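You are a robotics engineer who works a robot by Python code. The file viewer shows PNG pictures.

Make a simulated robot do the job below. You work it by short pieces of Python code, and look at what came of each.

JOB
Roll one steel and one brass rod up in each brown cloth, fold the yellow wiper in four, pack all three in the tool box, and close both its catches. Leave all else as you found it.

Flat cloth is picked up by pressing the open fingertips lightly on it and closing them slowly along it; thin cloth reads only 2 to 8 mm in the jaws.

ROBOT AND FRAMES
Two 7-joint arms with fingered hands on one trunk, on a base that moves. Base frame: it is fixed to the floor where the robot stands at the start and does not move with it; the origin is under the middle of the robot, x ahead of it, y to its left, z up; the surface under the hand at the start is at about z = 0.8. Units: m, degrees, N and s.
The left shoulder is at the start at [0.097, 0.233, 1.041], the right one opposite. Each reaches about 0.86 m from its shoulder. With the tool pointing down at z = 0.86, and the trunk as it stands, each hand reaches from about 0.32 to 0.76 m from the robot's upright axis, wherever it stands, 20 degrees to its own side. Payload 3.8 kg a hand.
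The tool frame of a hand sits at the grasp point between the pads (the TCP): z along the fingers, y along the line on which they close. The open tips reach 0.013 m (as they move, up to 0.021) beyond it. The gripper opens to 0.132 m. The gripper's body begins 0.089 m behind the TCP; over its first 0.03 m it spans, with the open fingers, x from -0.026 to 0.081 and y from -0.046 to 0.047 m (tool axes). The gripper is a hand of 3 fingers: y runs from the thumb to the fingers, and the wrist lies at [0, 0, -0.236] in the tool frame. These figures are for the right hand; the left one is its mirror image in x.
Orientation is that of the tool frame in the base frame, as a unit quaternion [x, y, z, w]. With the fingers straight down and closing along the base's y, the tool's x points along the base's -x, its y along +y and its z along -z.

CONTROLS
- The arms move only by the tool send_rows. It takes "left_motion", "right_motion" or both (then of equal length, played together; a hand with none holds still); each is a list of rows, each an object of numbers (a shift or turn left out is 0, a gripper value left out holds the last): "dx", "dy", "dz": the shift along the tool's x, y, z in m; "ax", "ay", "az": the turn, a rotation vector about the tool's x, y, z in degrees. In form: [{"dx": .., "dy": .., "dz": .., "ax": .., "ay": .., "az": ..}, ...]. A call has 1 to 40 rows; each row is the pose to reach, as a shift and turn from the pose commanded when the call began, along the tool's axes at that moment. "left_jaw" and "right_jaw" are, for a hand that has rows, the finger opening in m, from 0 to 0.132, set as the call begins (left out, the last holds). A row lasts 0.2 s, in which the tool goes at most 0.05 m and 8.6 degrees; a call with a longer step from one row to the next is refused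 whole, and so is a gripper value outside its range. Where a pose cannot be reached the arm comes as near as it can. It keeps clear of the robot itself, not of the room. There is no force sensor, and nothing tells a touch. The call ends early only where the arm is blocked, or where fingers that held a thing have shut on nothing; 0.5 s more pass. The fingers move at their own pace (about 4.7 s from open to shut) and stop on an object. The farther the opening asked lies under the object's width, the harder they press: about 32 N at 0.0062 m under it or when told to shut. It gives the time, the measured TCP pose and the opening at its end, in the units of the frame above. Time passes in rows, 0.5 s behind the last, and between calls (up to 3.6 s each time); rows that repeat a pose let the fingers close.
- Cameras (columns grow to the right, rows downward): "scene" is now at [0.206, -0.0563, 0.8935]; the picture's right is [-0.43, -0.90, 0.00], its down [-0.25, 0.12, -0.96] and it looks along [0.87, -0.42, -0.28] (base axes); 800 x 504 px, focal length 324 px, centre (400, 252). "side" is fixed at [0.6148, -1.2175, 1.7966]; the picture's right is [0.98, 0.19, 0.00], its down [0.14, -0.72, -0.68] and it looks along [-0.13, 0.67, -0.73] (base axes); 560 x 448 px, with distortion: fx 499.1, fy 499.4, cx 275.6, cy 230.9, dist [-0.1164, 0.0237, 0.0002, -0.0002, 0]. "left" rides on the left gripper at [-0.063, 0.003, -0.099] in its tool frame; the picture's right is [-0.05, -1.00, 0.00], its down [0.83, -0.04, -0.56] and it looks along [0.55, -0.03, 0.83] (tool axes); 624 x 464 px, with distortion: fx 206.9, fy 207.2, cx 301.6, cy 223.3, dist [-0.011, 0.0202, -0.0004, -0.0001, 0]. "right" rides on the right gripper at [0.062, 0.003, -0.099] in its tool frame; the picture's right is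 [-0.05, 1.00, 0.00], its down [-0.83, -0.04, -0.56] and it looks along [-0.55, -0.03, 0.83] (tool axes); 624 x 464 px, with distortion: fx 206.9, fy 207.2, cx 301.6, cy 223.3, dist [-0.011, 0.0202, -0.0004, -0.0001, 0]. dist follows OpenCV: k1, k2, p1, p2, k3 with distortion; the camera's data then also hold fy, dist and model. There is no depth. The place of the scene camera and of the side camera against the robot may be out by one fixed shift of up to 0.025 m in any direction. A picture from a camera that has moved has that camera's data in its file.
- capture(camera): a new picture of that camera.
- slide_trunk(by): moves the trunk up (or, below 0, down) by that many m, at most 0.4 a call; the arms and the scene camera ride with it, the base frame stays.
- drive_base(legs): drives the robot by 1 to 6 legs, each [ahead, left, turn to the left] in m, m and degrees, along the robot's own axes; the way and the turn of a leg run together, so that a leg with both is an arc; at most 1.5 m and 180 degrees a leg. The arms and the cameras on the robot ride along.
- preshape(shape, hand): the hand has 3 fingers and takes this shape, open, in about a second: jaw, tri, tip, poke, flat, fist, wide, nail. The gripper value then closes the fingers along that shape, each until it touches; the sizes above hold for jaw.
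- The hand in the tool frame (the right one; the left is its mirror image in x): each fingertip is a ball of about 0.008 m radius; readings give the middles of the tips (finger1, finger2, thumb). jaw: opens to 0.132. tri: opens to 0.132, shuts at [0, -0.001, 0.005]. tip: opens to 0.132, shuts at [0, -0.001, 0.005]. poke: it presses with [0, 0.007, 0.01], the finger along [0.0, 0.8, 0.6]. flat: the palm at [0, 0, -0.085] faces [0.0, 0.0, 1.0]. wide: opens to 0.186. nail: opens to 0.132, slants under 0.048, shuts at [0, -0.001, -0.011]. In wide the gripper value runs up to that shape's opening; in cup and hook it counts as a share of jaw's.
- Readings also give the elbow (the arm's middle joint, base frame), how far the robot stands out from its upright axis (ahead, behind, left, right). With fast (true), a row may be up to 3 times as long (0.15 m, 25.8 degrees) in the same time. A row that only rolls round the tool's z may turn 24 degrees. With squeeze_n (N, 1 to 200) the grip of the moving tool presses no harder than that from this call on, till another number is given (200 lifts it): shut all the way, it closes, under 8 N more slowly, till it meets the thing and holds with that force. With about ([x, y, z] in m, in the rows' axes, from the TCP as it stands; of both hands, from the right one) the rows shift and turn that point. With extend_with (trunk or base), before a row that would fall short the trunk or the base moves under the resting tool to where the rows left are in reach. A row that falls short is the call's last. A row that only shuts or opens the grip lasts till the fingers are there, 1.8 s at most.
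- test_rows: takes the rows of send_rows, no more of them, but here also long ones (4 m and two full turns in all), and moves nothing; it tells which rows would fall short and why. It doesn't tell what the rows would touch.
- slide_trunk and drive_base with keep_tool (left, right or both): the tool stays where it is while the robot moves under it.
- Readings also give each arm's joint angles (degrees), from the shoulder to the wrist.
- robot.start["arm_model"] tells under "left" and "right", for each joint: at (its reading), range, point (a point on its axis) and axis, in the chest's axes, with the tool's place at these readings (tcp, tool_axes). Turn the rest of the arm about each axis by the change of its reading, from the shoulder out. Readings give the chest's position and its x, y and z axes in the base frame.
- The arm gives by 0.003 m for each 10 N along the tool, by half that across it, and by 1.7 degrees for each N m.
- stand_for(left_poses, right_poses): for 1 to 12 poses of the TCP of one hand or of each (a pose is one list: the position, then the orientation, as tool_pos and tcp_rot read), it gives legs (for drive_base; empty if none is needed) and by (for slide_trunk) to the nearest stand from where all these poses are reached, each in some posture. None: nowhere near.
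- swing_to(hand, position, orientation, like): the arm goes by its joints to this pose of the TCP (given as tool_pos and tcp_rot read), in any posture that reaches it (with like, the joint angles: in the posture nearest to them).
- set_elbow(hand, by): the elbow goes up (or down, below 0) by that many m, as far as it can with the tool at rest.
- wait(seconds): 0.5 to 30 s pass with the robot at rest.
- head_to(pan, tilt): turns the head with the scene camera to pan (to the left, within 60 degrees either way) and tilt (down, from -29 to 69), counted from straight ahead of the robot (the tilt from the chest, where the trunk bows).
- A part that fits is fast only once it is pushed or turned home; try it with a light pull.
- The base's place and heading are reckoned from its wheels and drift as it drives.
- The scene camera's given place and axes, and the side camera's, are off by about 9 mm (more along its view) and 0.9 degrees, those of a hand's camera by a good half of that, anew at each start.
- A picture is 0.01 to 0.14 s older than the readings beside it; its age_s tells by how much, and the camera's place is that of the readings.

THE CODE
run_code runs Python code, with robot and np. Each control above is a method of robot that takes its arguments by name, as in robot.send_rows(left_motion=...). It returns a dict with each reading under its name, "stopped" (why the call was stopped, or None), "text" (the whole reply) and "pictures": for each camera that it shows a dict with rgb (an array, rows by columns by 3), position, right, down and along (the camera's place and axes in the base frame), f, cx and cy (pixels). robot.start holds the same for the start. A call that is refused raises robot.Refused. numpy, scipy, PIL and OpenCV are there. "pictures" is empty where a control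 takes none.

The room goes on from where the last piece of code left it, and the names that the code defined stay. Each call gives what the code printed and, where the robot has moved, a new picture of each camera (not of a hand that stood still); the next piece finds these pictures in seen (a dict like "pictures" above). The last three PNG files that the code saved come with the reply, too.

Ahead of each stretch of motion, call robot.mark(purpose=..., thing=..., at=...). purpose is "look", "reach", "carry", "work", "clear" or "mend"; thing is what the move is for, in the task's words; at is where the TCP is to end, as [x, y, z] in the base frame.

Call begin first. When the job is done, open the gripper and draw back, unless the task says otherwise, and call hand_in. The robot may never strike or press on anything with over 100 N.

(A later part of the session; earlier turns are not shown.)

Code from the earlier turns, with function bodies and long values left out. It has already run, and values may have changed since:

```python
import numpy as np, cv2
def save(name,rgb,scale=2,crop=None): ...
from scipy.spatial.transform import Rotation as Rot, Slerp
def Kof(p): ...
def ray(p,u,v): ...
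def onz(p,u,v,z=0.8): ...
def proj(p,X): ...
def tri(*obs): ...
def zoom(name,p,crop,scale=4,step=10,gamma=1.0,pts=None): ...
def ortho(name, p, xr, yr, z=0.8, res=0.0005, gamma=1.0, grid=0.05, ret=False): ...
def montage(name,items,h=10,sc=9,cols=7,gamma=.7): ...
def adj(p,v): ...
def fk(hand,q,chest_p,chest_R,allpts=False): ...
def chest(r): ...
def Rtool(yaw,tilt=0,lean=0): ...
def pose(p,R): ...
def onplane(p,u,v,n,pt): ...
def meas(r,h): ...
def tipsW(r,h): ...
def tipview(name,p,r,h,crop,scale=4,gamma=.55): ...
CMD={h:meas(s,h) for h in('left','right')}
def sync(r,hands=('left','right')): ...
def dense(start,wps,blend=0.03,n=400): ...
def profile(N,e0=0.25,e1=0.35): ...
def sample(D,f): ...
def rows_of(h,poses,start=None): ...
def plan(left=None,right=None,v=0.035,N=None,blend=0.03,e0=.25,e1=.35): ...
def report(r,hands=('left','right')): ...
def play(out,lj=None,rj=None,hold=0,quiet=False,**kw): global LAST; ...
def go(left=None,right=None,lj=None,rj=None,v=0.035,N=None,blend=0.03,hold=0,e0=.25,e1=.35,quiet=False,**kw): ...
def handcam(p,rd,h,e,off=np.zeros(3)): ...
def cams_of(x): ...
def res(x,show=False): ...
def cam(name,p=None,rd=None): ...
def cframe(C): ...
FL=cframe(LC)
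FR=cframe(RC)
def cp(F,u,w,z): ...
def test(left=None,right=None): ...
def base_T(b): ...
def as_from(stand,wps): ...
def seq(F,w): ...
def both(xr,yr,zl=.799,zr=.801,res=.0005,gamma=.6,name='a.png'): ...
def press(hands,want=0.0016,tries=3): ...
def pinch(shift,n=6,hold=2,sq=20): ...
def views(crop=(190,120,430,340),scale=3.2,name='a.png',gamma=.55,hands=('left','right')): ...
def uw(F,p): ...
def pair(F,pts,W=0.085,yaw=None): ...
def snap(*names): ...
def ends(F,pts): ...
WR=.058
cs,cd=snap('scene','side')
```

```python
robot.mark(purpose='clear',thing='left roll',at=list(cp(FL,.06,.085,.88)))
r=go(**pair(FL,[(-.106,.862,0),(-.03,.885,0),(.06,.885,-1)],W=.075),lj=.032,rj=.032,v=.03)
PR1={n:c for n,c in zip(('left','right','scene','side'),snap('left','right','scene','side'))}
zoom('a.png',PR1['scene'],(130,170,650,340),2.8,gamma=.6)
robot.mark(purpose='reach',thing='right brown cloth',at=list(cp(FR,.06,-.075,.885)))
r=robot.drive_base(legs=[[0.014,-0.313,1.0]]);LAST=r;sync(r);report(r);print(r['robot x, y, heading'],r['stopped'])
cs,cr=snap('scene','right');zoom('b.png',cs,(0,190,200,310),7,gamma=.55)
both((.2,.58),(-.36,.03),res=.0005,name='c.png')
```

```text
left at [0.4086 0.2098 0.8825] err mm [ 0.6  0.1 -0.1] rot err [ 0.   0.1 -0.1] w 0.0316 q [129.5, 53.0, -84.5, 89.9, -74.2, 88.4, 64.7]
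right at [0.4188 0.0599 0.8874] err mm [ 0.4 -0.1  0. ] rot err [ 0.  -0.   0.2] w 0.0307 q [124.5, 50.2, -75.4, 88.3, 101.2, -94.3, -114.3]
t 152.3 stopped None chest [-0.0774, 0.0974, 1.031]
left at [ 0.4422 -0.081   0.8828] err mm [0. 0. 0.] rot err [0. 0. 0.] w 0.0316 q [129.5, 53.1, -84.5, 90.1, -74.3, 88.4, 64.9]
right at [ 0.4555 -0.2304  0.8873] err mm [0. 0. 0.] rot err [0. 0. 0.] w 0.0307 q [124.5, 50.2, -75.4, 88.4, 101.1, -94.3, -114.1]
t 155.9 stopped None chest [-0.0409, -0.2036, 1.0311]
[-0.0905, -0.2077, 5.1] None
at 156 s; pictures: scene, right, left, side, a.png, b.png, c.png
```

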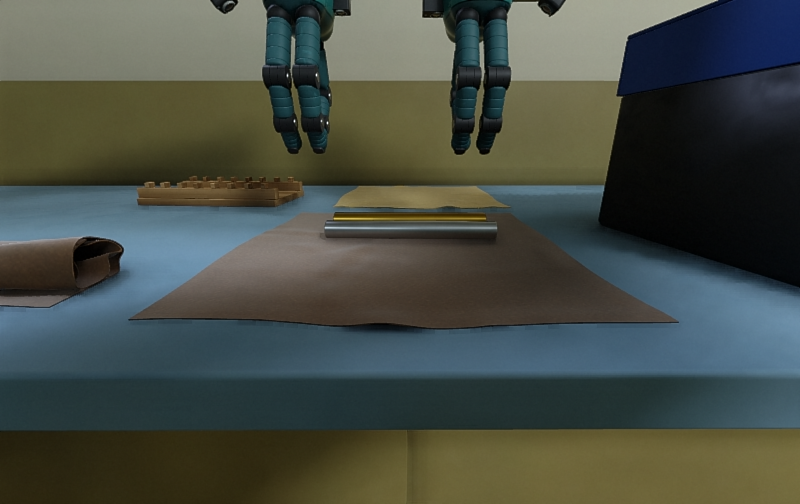

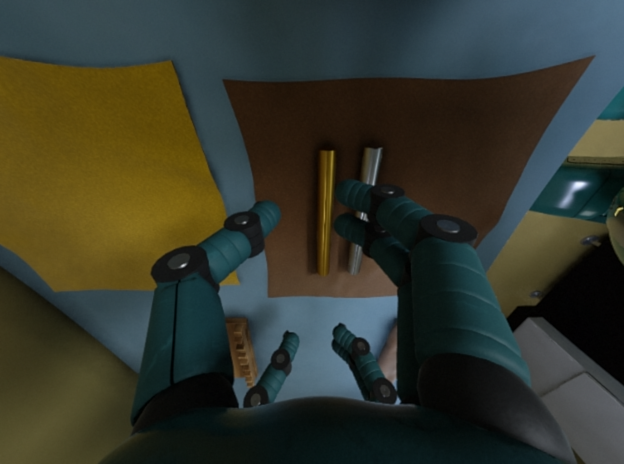

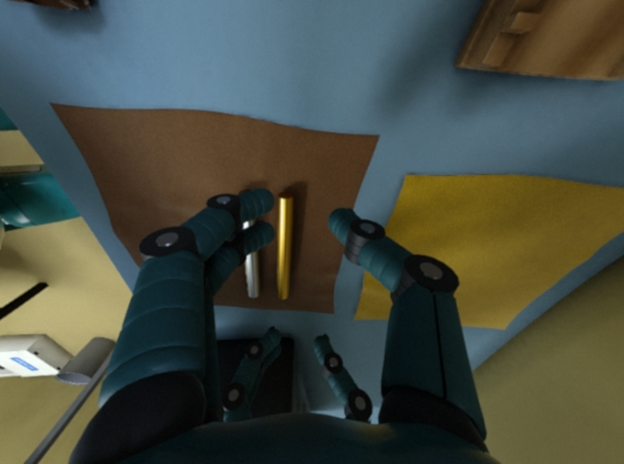

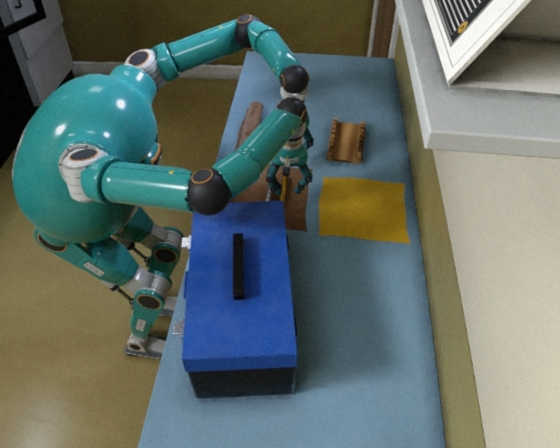

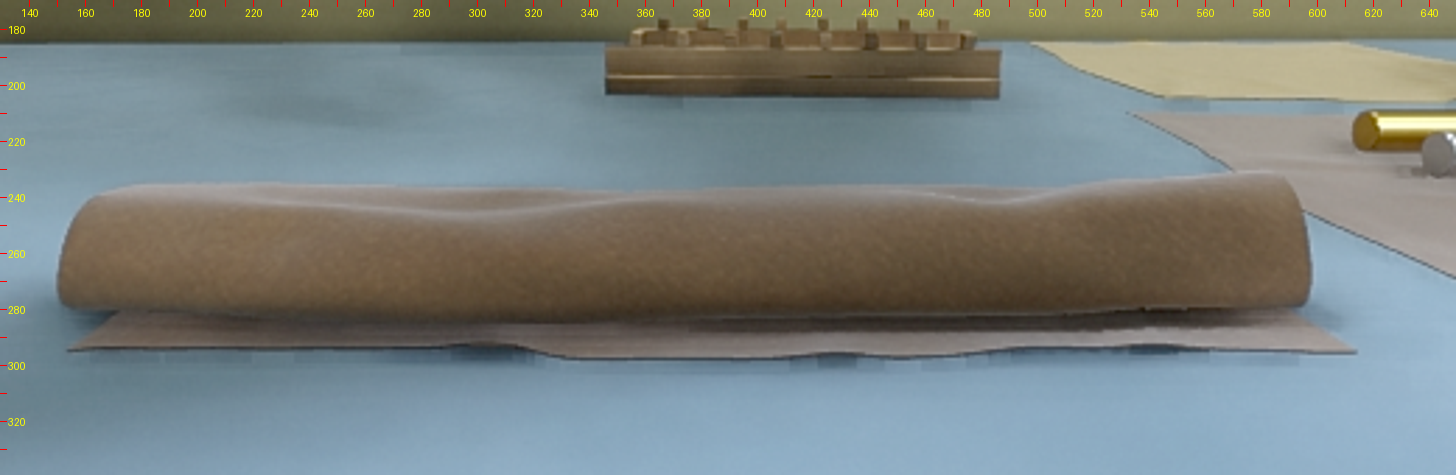

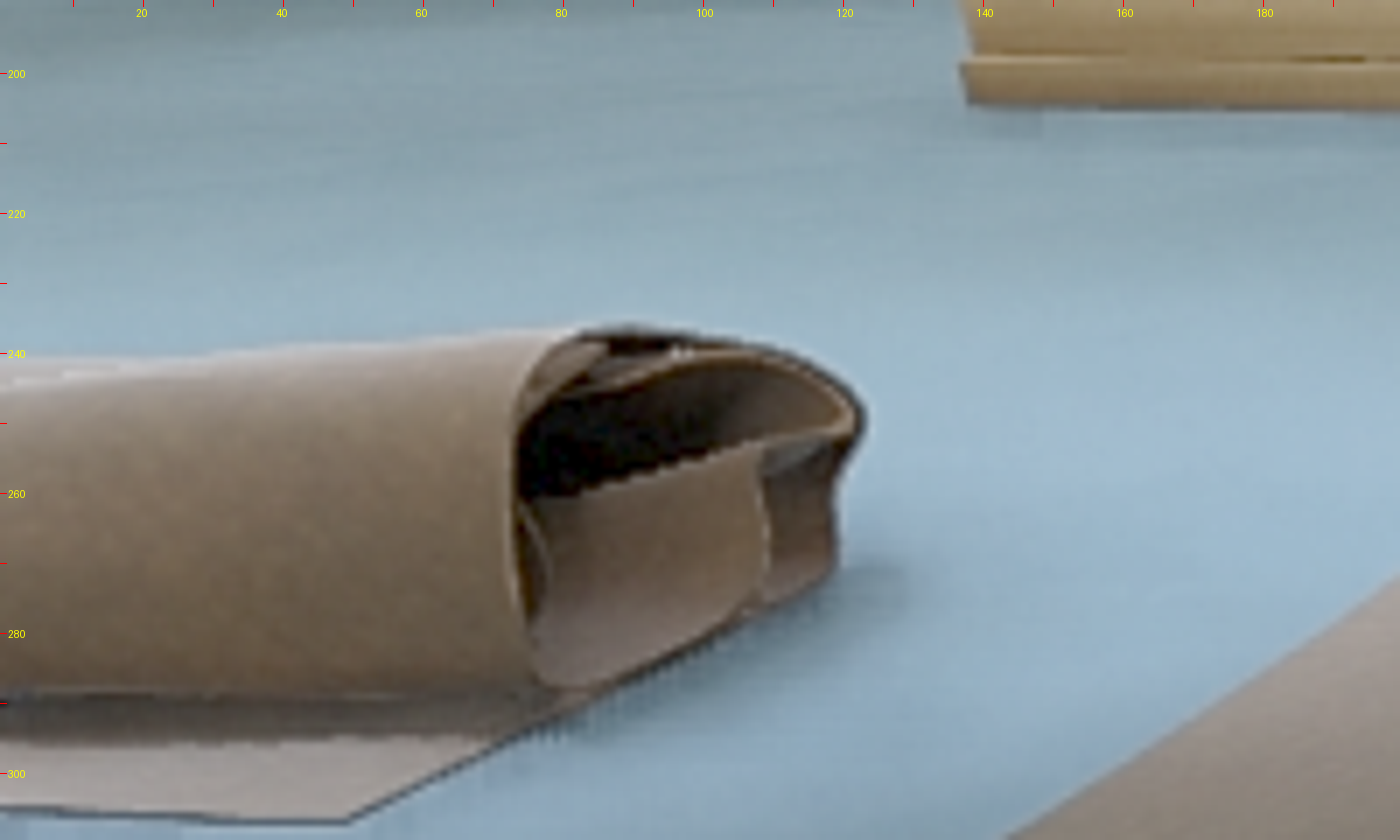

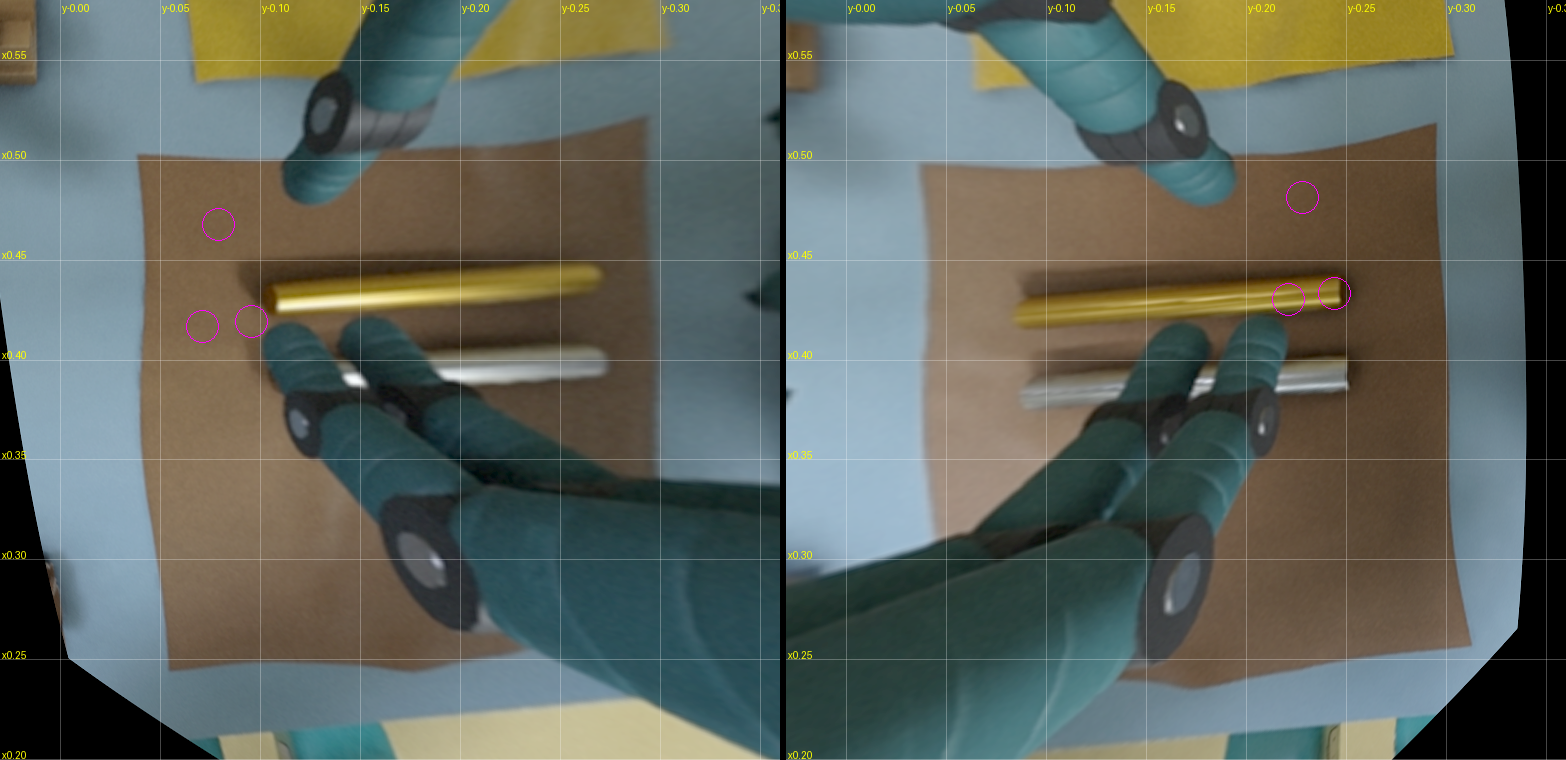

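```python
cl,cr=snap('left','right')
print('L rear',uw(FR,onz(cl,286,197,.807)),uw(FR,onz(cl,283,296,.807)),'front',uw(FR,onz(cl,252.7,294,.807)))
print('R rear',uw(FR,onz(cr,327,150.5,.811)),uw(FR,onz(cr,323,272,.811)),'front',uw(FR,onz(cr,373,147.5,.811)),uw(FR,onz(cr,353,272,.811)))
print('L corners',uw(FR,onz(cl,379.5,135.5,.798)),uw(FR,onz(cl,50,102.5,.798)),uw(FR,onz(cl,333.5,313,.798)))
print('R corners',uw(FR,onz(cr,222.5,79.5,.802)),uw(FR,onz(cr,595,56,.802)),uw(FR,onz(cr,268.5,296,.802)))
montage('a.png',[('B',cl,(379.5,135.5)),('nl',cl,(50,102.5)),('C',cr,(222.5,79.5)),('nr',cr,(595,56)),('rear',cl,(286,197)),('rear',cr,(327,150.5)),('front',cr,(373,147.5))])
```

```text
L rear [0.0557 0.0725] [ 0.0543 -0.077 ] front [ 0.0134 -0.0757]
R rear [ 0.0492 -0.073 ] [0.0497 0.0748] front [ 0.0103 -0.0738] [0.0121 0.077 ]
L corners [0.1331 0.1308] [-0.1268  0.1358] [ 0.1315 -0.1248]
R corners [ 0.1273 -0.1253] [-0.1337 -0.122 ] [0.126  0.1296]
at 156 s; pictures: a.png
```

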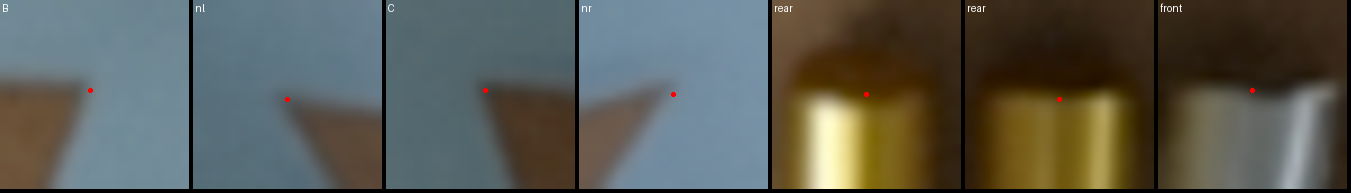

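```python
DU={'left':.0025,'right':-.0025};DZ={'left':-0.0024,'right':0.0024}
def pair(F,pts,W=0.085,yaw=None):
    y=180+F[1] if yaw is None else yaw
    return dict(left=[(cp(F,u+DU['left'],W,z+DZ['left']),Rtool(y,t)) for u,z,t in pts],right=[(cp(F,u+DU['right'],-W,z+DZ['right']),Rtool(y,t)) for u,z,t in pts])
tip=[(0.013+0.022*t-.0145*np.cos(np.radians(30+80*t)),.8088+.0145*np.sin(np.radians(30+80*t))) for t in np.linspace(0,1,6)]
tcp=[(u-.0255,z+.004,0) for u,z in tip]
robot.mark(purpose='reach',thing='steel rod on the right brown cloth',at=list(cp(FR,tcp[0][0],WR,tcp[0][1])))
r=go(**pair(FR,[(-.03,.87,0),(-.036,.84,0),(tcp[0][0]-.006,tcp[0][1],0)],W=WR),v=.022,blend=.015)
robot.mark(purpose='work',thing='roll the two rods together',at=list(cp(FR,tcp[-1][0],WR,tcp[-1][1])))
r=go(**pair(FR,tcp,W=WR),v=.007,blend=.002,e0=.15,e1=.25)
views(crop=(170,50,450,370),scale=2.6)
```

```text
left at [ 0.3488 -0.124   0.8171] err mm [ 0.5  0.3 -0.5] rot err [-0.   0.2  0.1] w 0.0316 q [126.6, 52.2, -87.4, 112.2, -80.9, 79.1, 86.0]
right at [ 0.3526 -0.2406  0.8217] err mm [ 0.1 -0.3 -0.7] rot err [-0.   0.2 -0.2] w 0.0309 q [118.3, 55.7, -76.9, 115.8, 95.7, -86.7, -93.2]
t 158.2 stopped None chest [-0.0408, -0.2035, 1.031]
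left at [ 0.394  -0.1212  0.826 ] err mm [ 0.3 -0.5  2. ] rot err [ 0.  -0.2  0.1] w 0.0321 q [126.3, 50.3, -86.7, 102.1, -79.8, 81.1, 77.8]
right at [ 0.3976 -0.237   0.8303] err mm [-0.2 -0.3  1.5] rot err [ 0.1 -0.2 -0.2] w 0.0318 q [119.2, 54.2, -77.4, 106.0, 96.4, -87.3, -101.3]
t 160.5 stopped None chest [-0.0414, -0.2037, 1.0321]
at 160 s; pictures: scene, right, left, side, a.png
```

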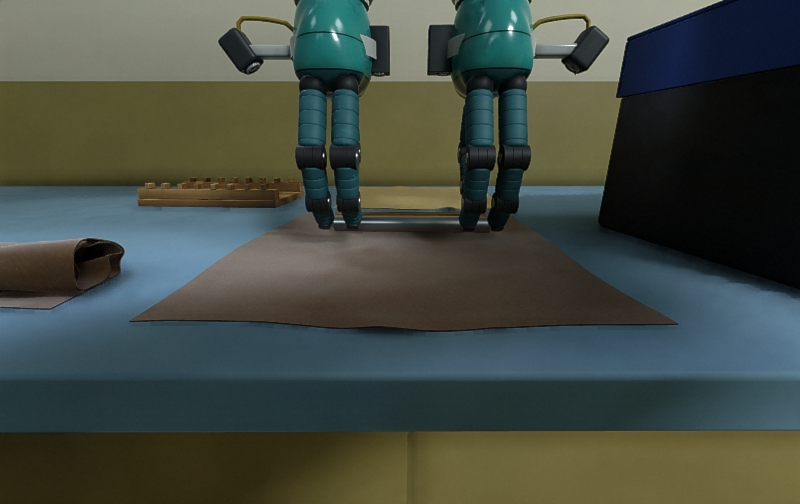

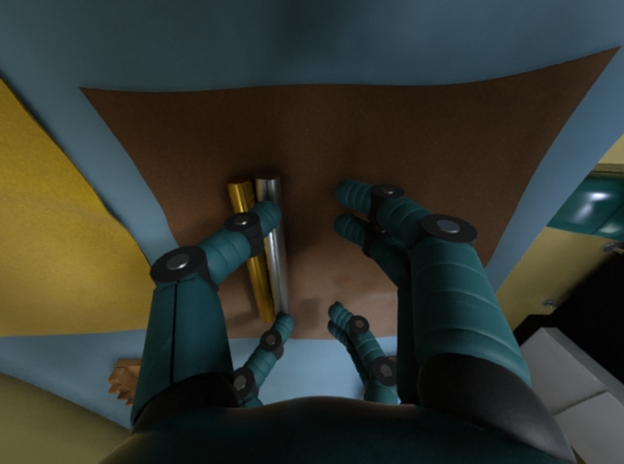

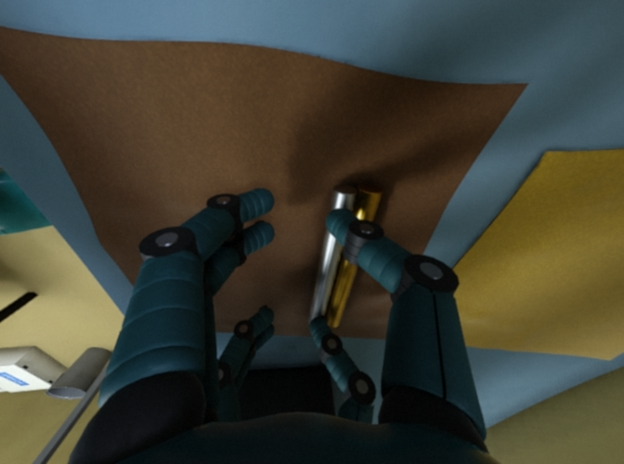

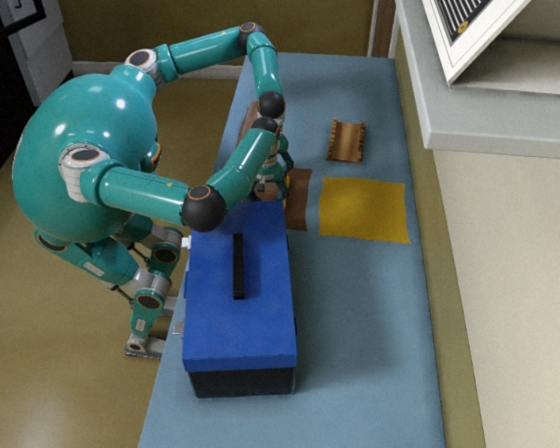

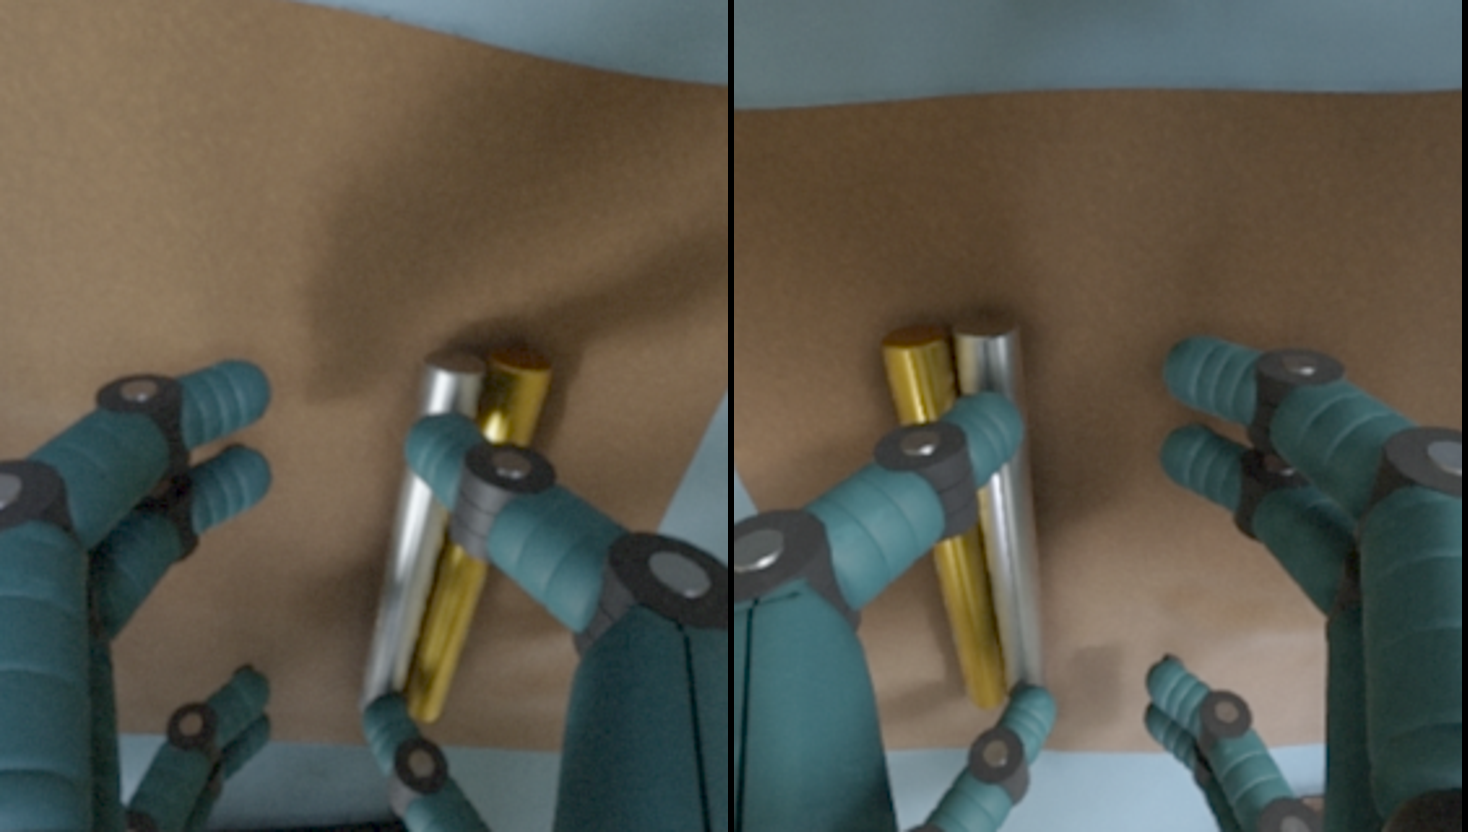

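```python
YR=180+FR[1]
def dirv(a): return np.array([np.cos(np.radians(a)),np.sin(np.radians(a)),0])
Bc=cp(FR,.1328,.1306,0);Cc=cp(FR,.1278,-.1256,0)
pl=Bc+dirv(YR+45)*.0275;pr=Cc+dirv(YR-45)*.0275
Z=np.array([0,0,1.])
L_=[(CMD['left'][0]+Z*.025,None),(pl+Z*.85-dirv(FR[1])*.01,Rtool(YR+42,-1)),(pl+Z*.836,Rtool(YR+45,-1))]
R_=[(CMD['right'][0]+Z*.025,None),(pr+Z*.854-dirv(FR[1])*.01,Rtool(YR-42,-1)),(pr+Z*.84,Rtool(YR-45,-1))]
t=test(left=L_,right=R_);print(t.split('\n')[0])
robot.mark(purpose='reach',thing='far corners of the right brown cloth',at=list(pl+Z*.836))
r=go(left=L_,right=R_,lj=.031,rj=.031,v=.02,blend=.015)
both((.40,.57),(-.33,-.01),res=.0004,zl=.798,zr=.802)
```

```text
every row is in reach
left at [ 0.4856 -0.0598  0.8356] err mm [ 0.   0.3 -0.4] rot err [ 0.1  0.1 -0.1] w 0.0309 q [125.7, 50.8, -88.2, 80.7, -76.3, 83.6, 100.5]
right at [ 0.498  -0.278   0.8404] err mm [ 0.3 -0.9  0.4] rot err [-0.   0.  -0.2] w 0.0303 q [120.2, 54.1, -79.3, 84.0, 98.8, -88.7, -78.0]
t 162.8 stopped None chest [-0.0411, -0.2036, 1.0308]
at 163 s; pictures: scene, right, left, side, a.png
```

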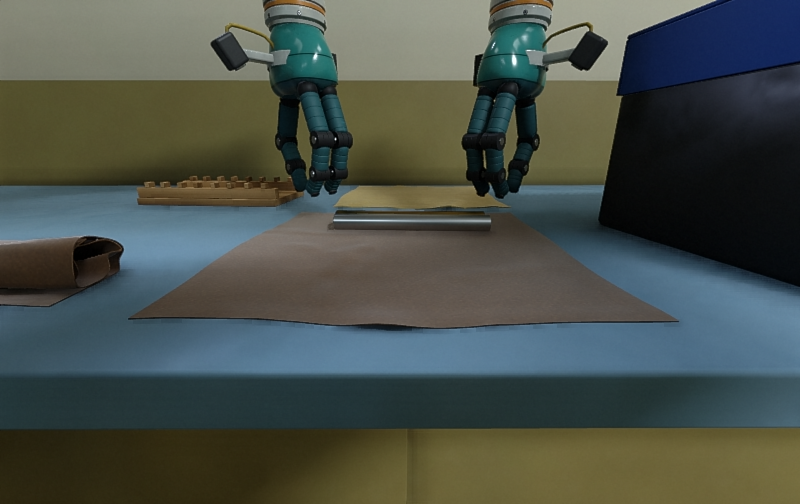

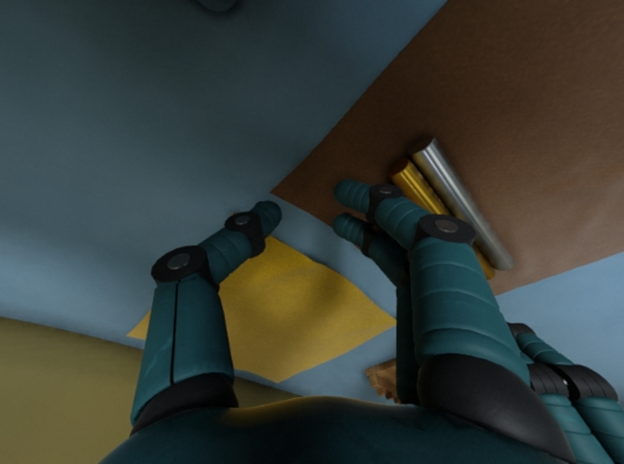

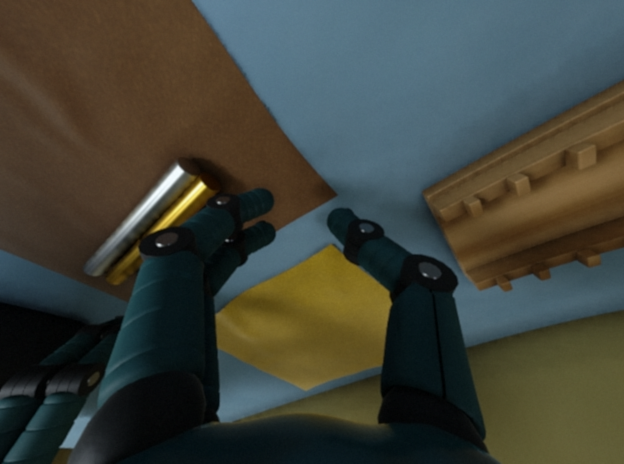

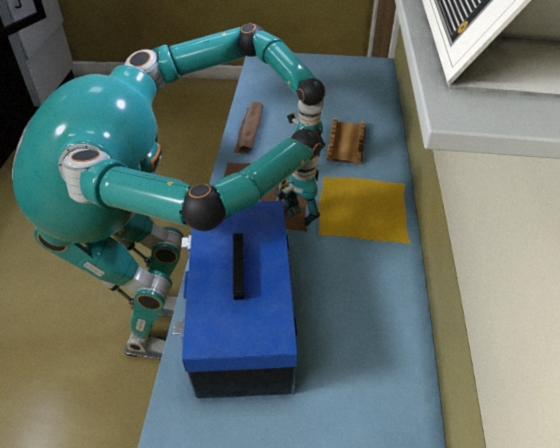

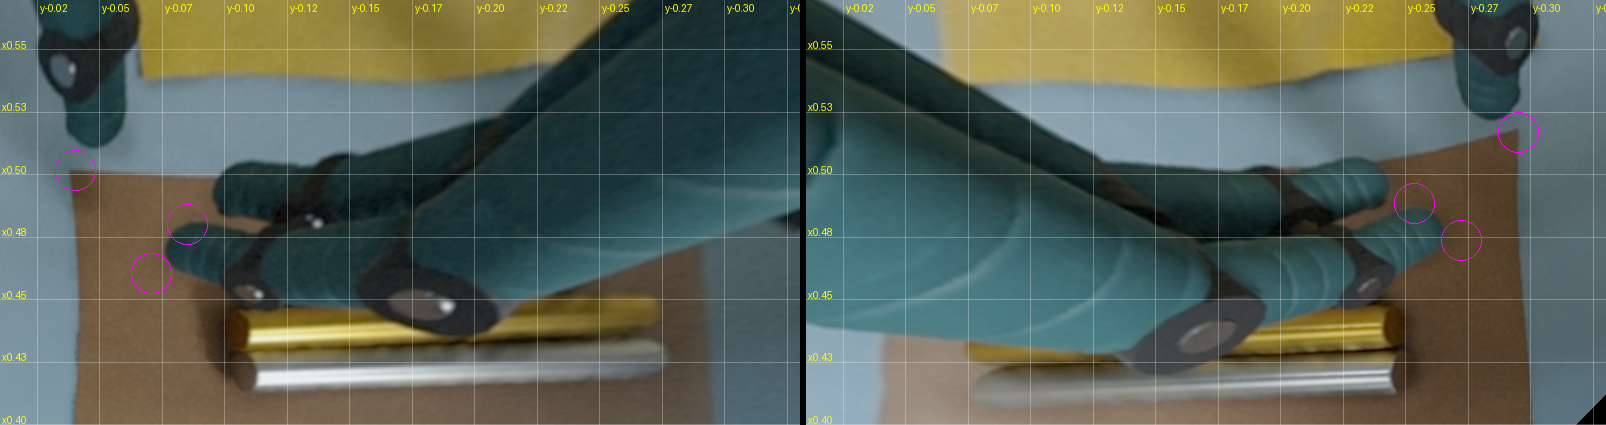

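```python
pl=pl+dirv(YR+45)*.004;pr=pr+dirv(YR-45)*.0045
robot.mark(purpose='reach',thing='far corners of the right brown cloth',at=list(pl+Z*.809))
r=go(left=[(pl+Z*.8088,None)],right=[(pr+Z*.8138,None)],v=.009)
press(['left','right'],want=.0013)
robot.mark(purpose='work',thing='pinch the far corners of the right brown cloth',at=list(CMD['left'][0]+dirv(YR+45)*.013))
r=pinch({'left':dirv(YR+45)*.013,'right':dirv(YR-45)*.013},n=6,hold=1,sq=25)
print(r['left_fingertips'],r['right_fingertips']);views()
```

```text
left at [ 0.4827 -0.0629  0.8103] err mm [-0.3  0.2  1.5] rot err [ 0.1 -0.2 -0.1] w 0.0309 q [124.8, 50.2, -90.7, 81.9, -77.0, 80.1, 101.4]
right at [ 0.4947 -0.2743  0.8159] err mm [ 0.4 -0.1  2.1] rot err [-0.1 -0.1 -0.2] w 0.0303 q [118.1, 53.5, -79.7, 85.1, 97.0, -86.5, -76.9]
t 164.1 stopped None chest [-0.0411, -0.2037, 1.0299]
left at [ 0.4739 -0.0733  0.8114] err mm [-0.6 -0.3  2.6] rot err [-0.  -0.1 -0.2] w 0.0 q [125.1, 50.0, -90.5, 83.9, -77.1, 79.9, 103.7]
right at [ 0.4845 -0.2657  0.8172] err mm [0.1 0.1 3.4] rot err [ 0.  -0.1 -0.1] w 0.0 q [118.3, 53.1, -79.5, 87.0, 96.9, -86.5, -74.6]
t 166.0 stopped None chest [-0.0414, -0.2037, 1.0299]
[[-0.0118, 0.0045, 0.0071], [0.0118, 0.0066, 0.0076], [0.0, -0.0069, 0.005]] [[0.0122, 0.0033, 0.0063], [-0.0113, 0.0026, 0.0076], [-0.0001, -0.0071, 0.0055]]
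at 167 s; pictures: scene, right, left, side, a.png
```

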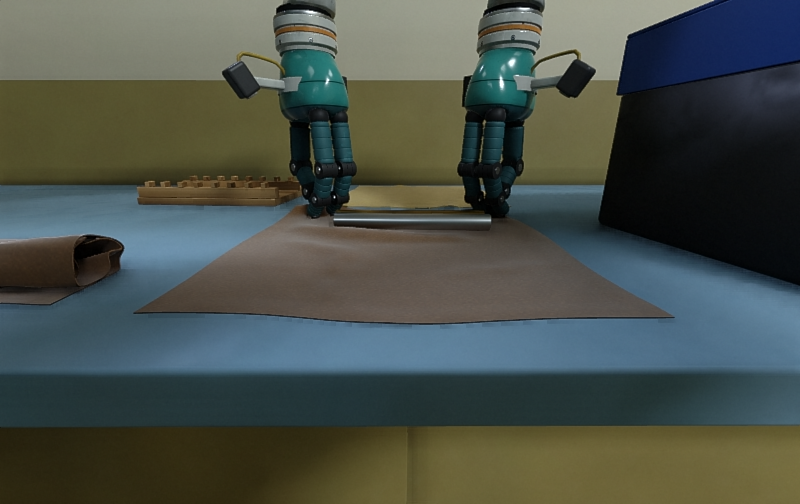

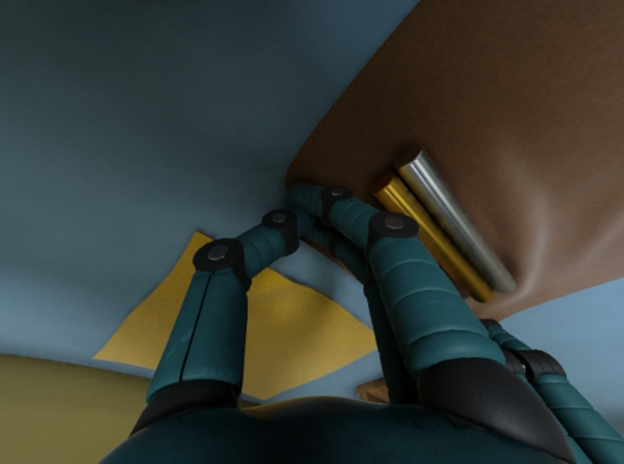

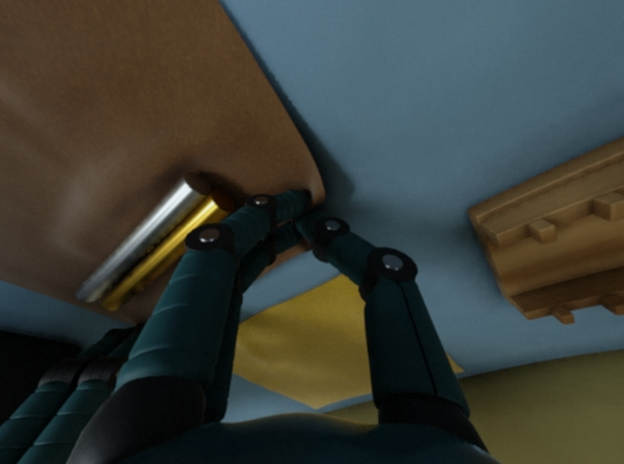

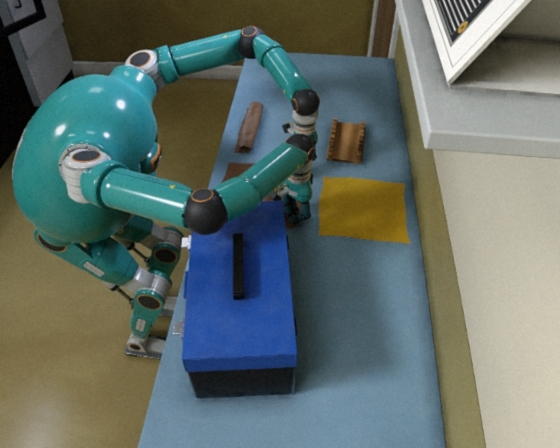

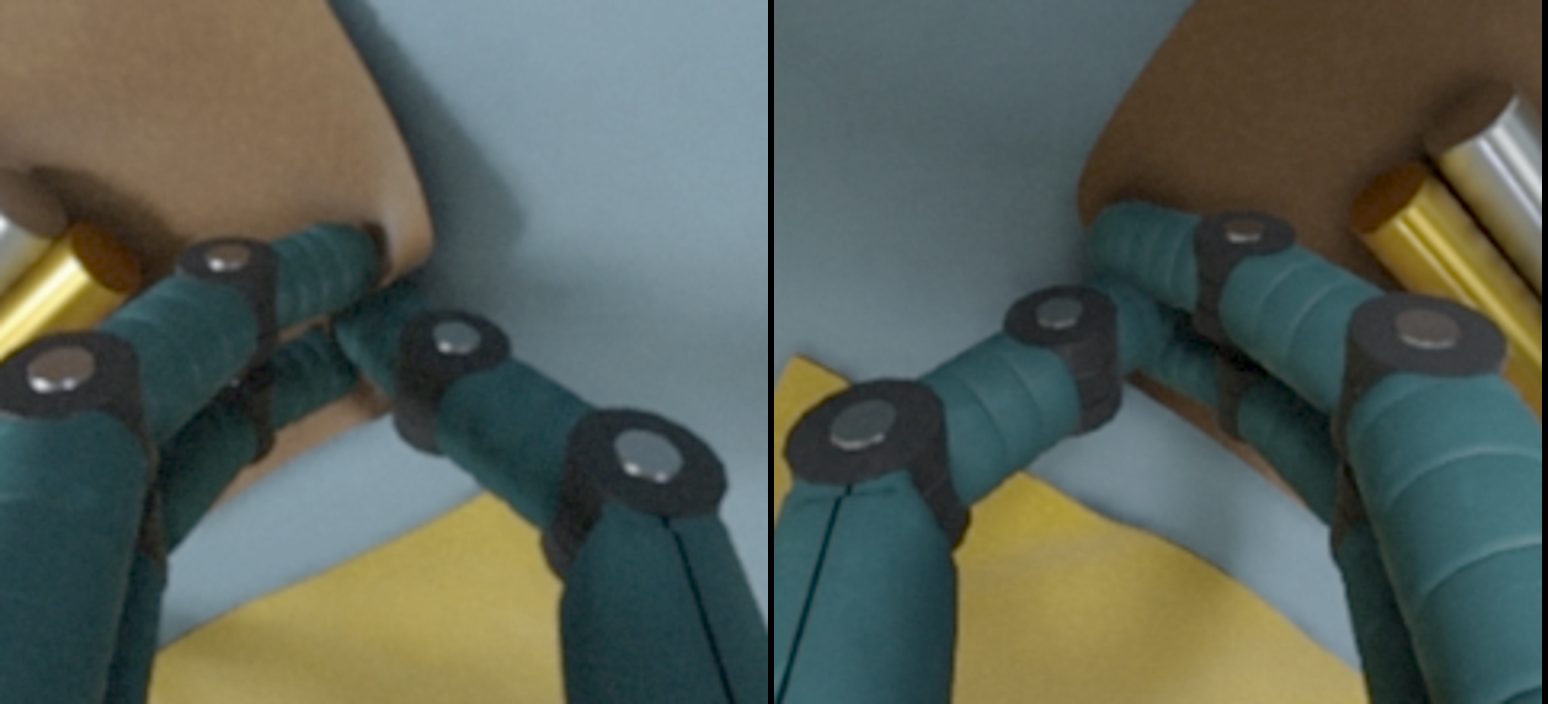

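```python
WL,WRr=uw(FR,CMD['left'][0])[1],uw(FR,CMD['right'][0])[1];print(uw(FR,CMD['left'][0]),uw(FR,CMD['right'][0]))
def corners(pts):
    return dict(left=[(cp(FR,u+DU['left'],WL+dw,z+DZ['left']),Rtool(YR+y,t)) for u,z,y,t,dw in pts],right=[(cp(FR,u+DU['right'],WRr-dw,z+DZ['right']),Rtool(YR-y,t)) for u,z,y,t,dw in pts])
robot.mark(purpose='work',thing='fold the far edge of the right brown cloth over the rods',at=list(cp(FR,.07,WL,.845)))
r=go(**corners([(.094,.829,45,0,0),(.072,.846,45,4,0)]),v=.008,blend=.01)
views(crop=(150,90,470,350),scale=2.4)
cs,cd=snap('scene','side');zoom('b.png',cs,(260,140,570,260),4.5,gamma=.6)
```

```text
[0.1013 0.0991] [ 0.096  -0.0938]
left at [ 0.4477 -0.0745  0.8439] err mm [-0.1  0.7  0.3] rot err [-0.3  0.   0.2] w 0.0 q [129.6, 52.8, -90.7, 93.6, -79.1, 82.1, 112.2]
right at [ 0.4582 -0.2681  0.849 ] err mm [ 0.2 -0.2  0.6] rot err [ 0.1 -0.  -0.1] w 0.0 q [122.4, 55.7, -80.0, 96.6, 95.9, -89.2, -66.8]
t 169.8 stopped None chest [-0.0409, -0.2035, 1.0311]
at 172 s; pictures: scene, right, left, side, a.png, b.png
```

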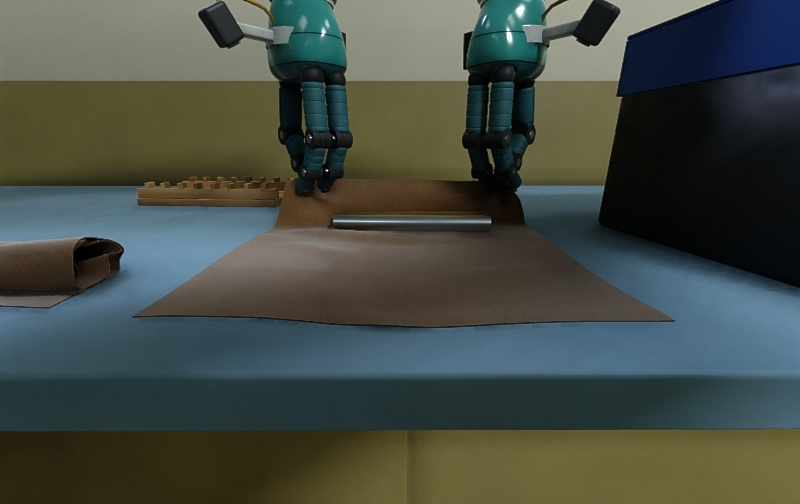

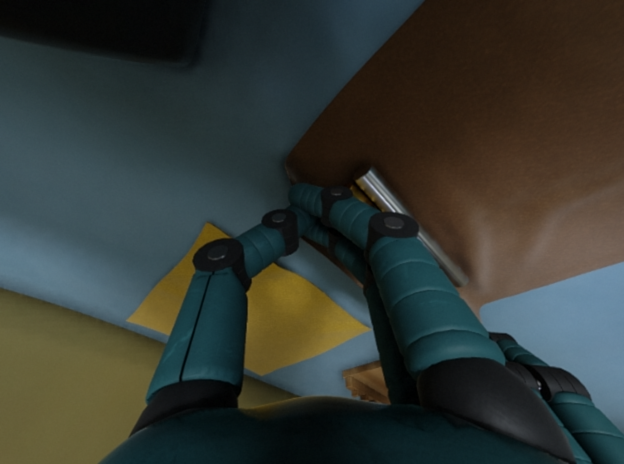

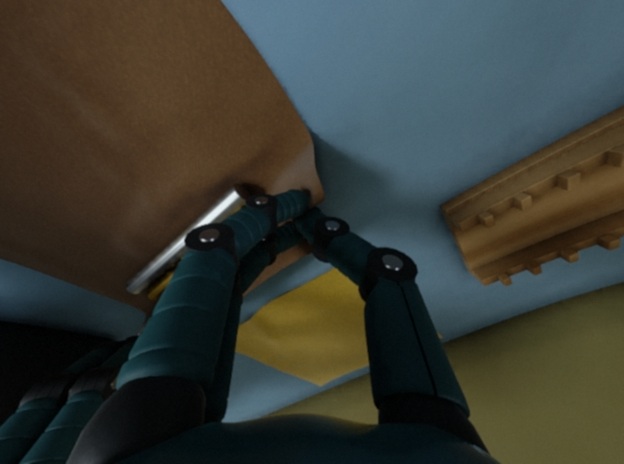

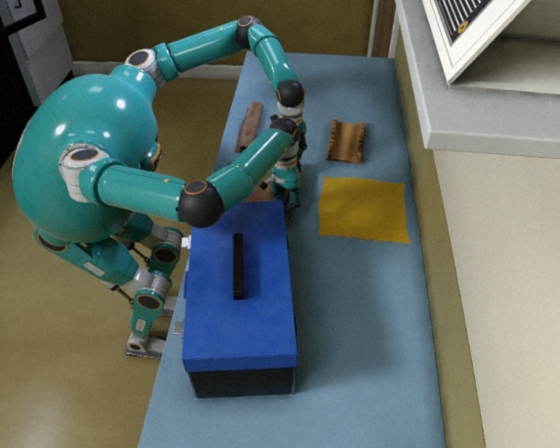

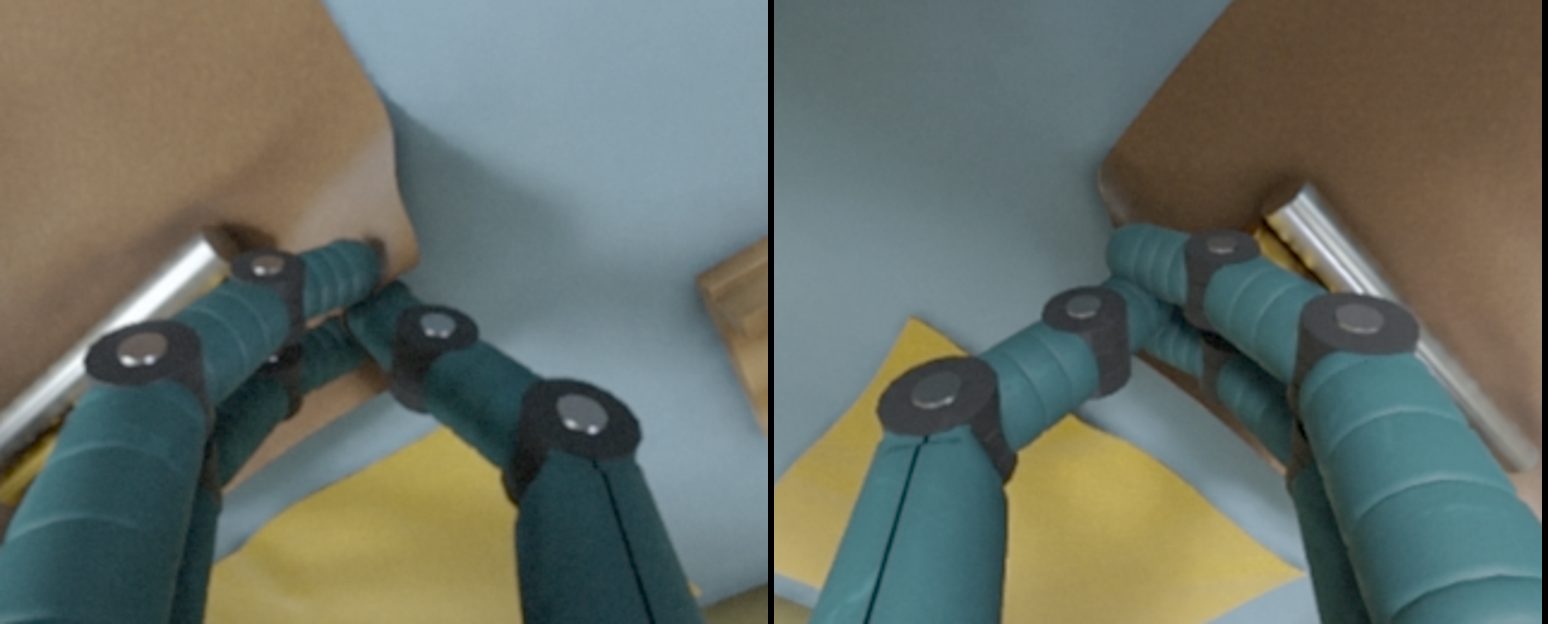

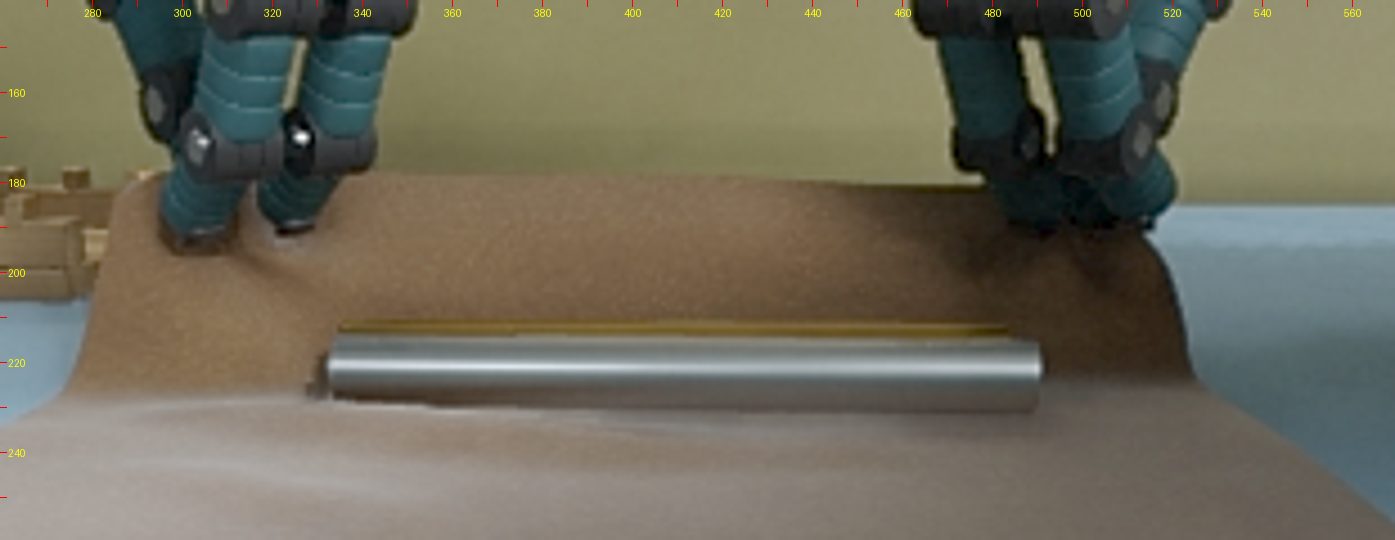

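```python
def Rw(F,t): return Rot.from_rotvec(-np.radians(t)*dirv(F[1]+90)).as_matrix()
def corners(pts):
    return dict(left=[(cp(FR,u+DU['left'],WL+dw,z+DZ['left']),Rw(FR,t)@Rtool(YR+y)) for u,z,y,t,dw in pts],right=[(cp(FR,u+DU['right'],WRr-dw,z+DZ['right']),Rw(FR,t)@Rtool(YR-y)) for u,z,y,t,dw in pts])
P_=corners([(.05,.847,42,16,0.001),(.03,.834,38,32,0.002)]);print(test(**P_).split('\n')[0])
robot.mark(purpose='work',thing='fold the far edge of the right brown cloth over the rods',at=list(cp(FR,.03,WL,.832)))
r=go(**P_,v=.008,blend=.01)
views(crop=(150,90,470,350),scale=2.4)
cs,cd=snap('scene','side');zoom('b.png',cs,(260,140,570,260),4.5,gamma=.6)
```

```text
every row is in reach
left at [ 0.4055 -0.0765  0.8323] err mm [-0.3 -0.   0.7] rot err [-0.1  0.   0.1] w 0.0 q [131.2, 60.3, -96.2, 129.8, -116.4, 76.4, 142.2]
right at [ 0.4163 -0.273   0.8373] err mm [-0.   0.2  0.9] rot err [ 0.2 -0.2  0.2] w 0.0 q [121.2, 64.2, -84.5, 132.8, 61.8, -83.4, -42.0]
t 179.2 stopped None chest [-0.0404, -0.2035, 1.0285]
at 182 s; pictures: scene, right, left, side, a.png, b.png
```

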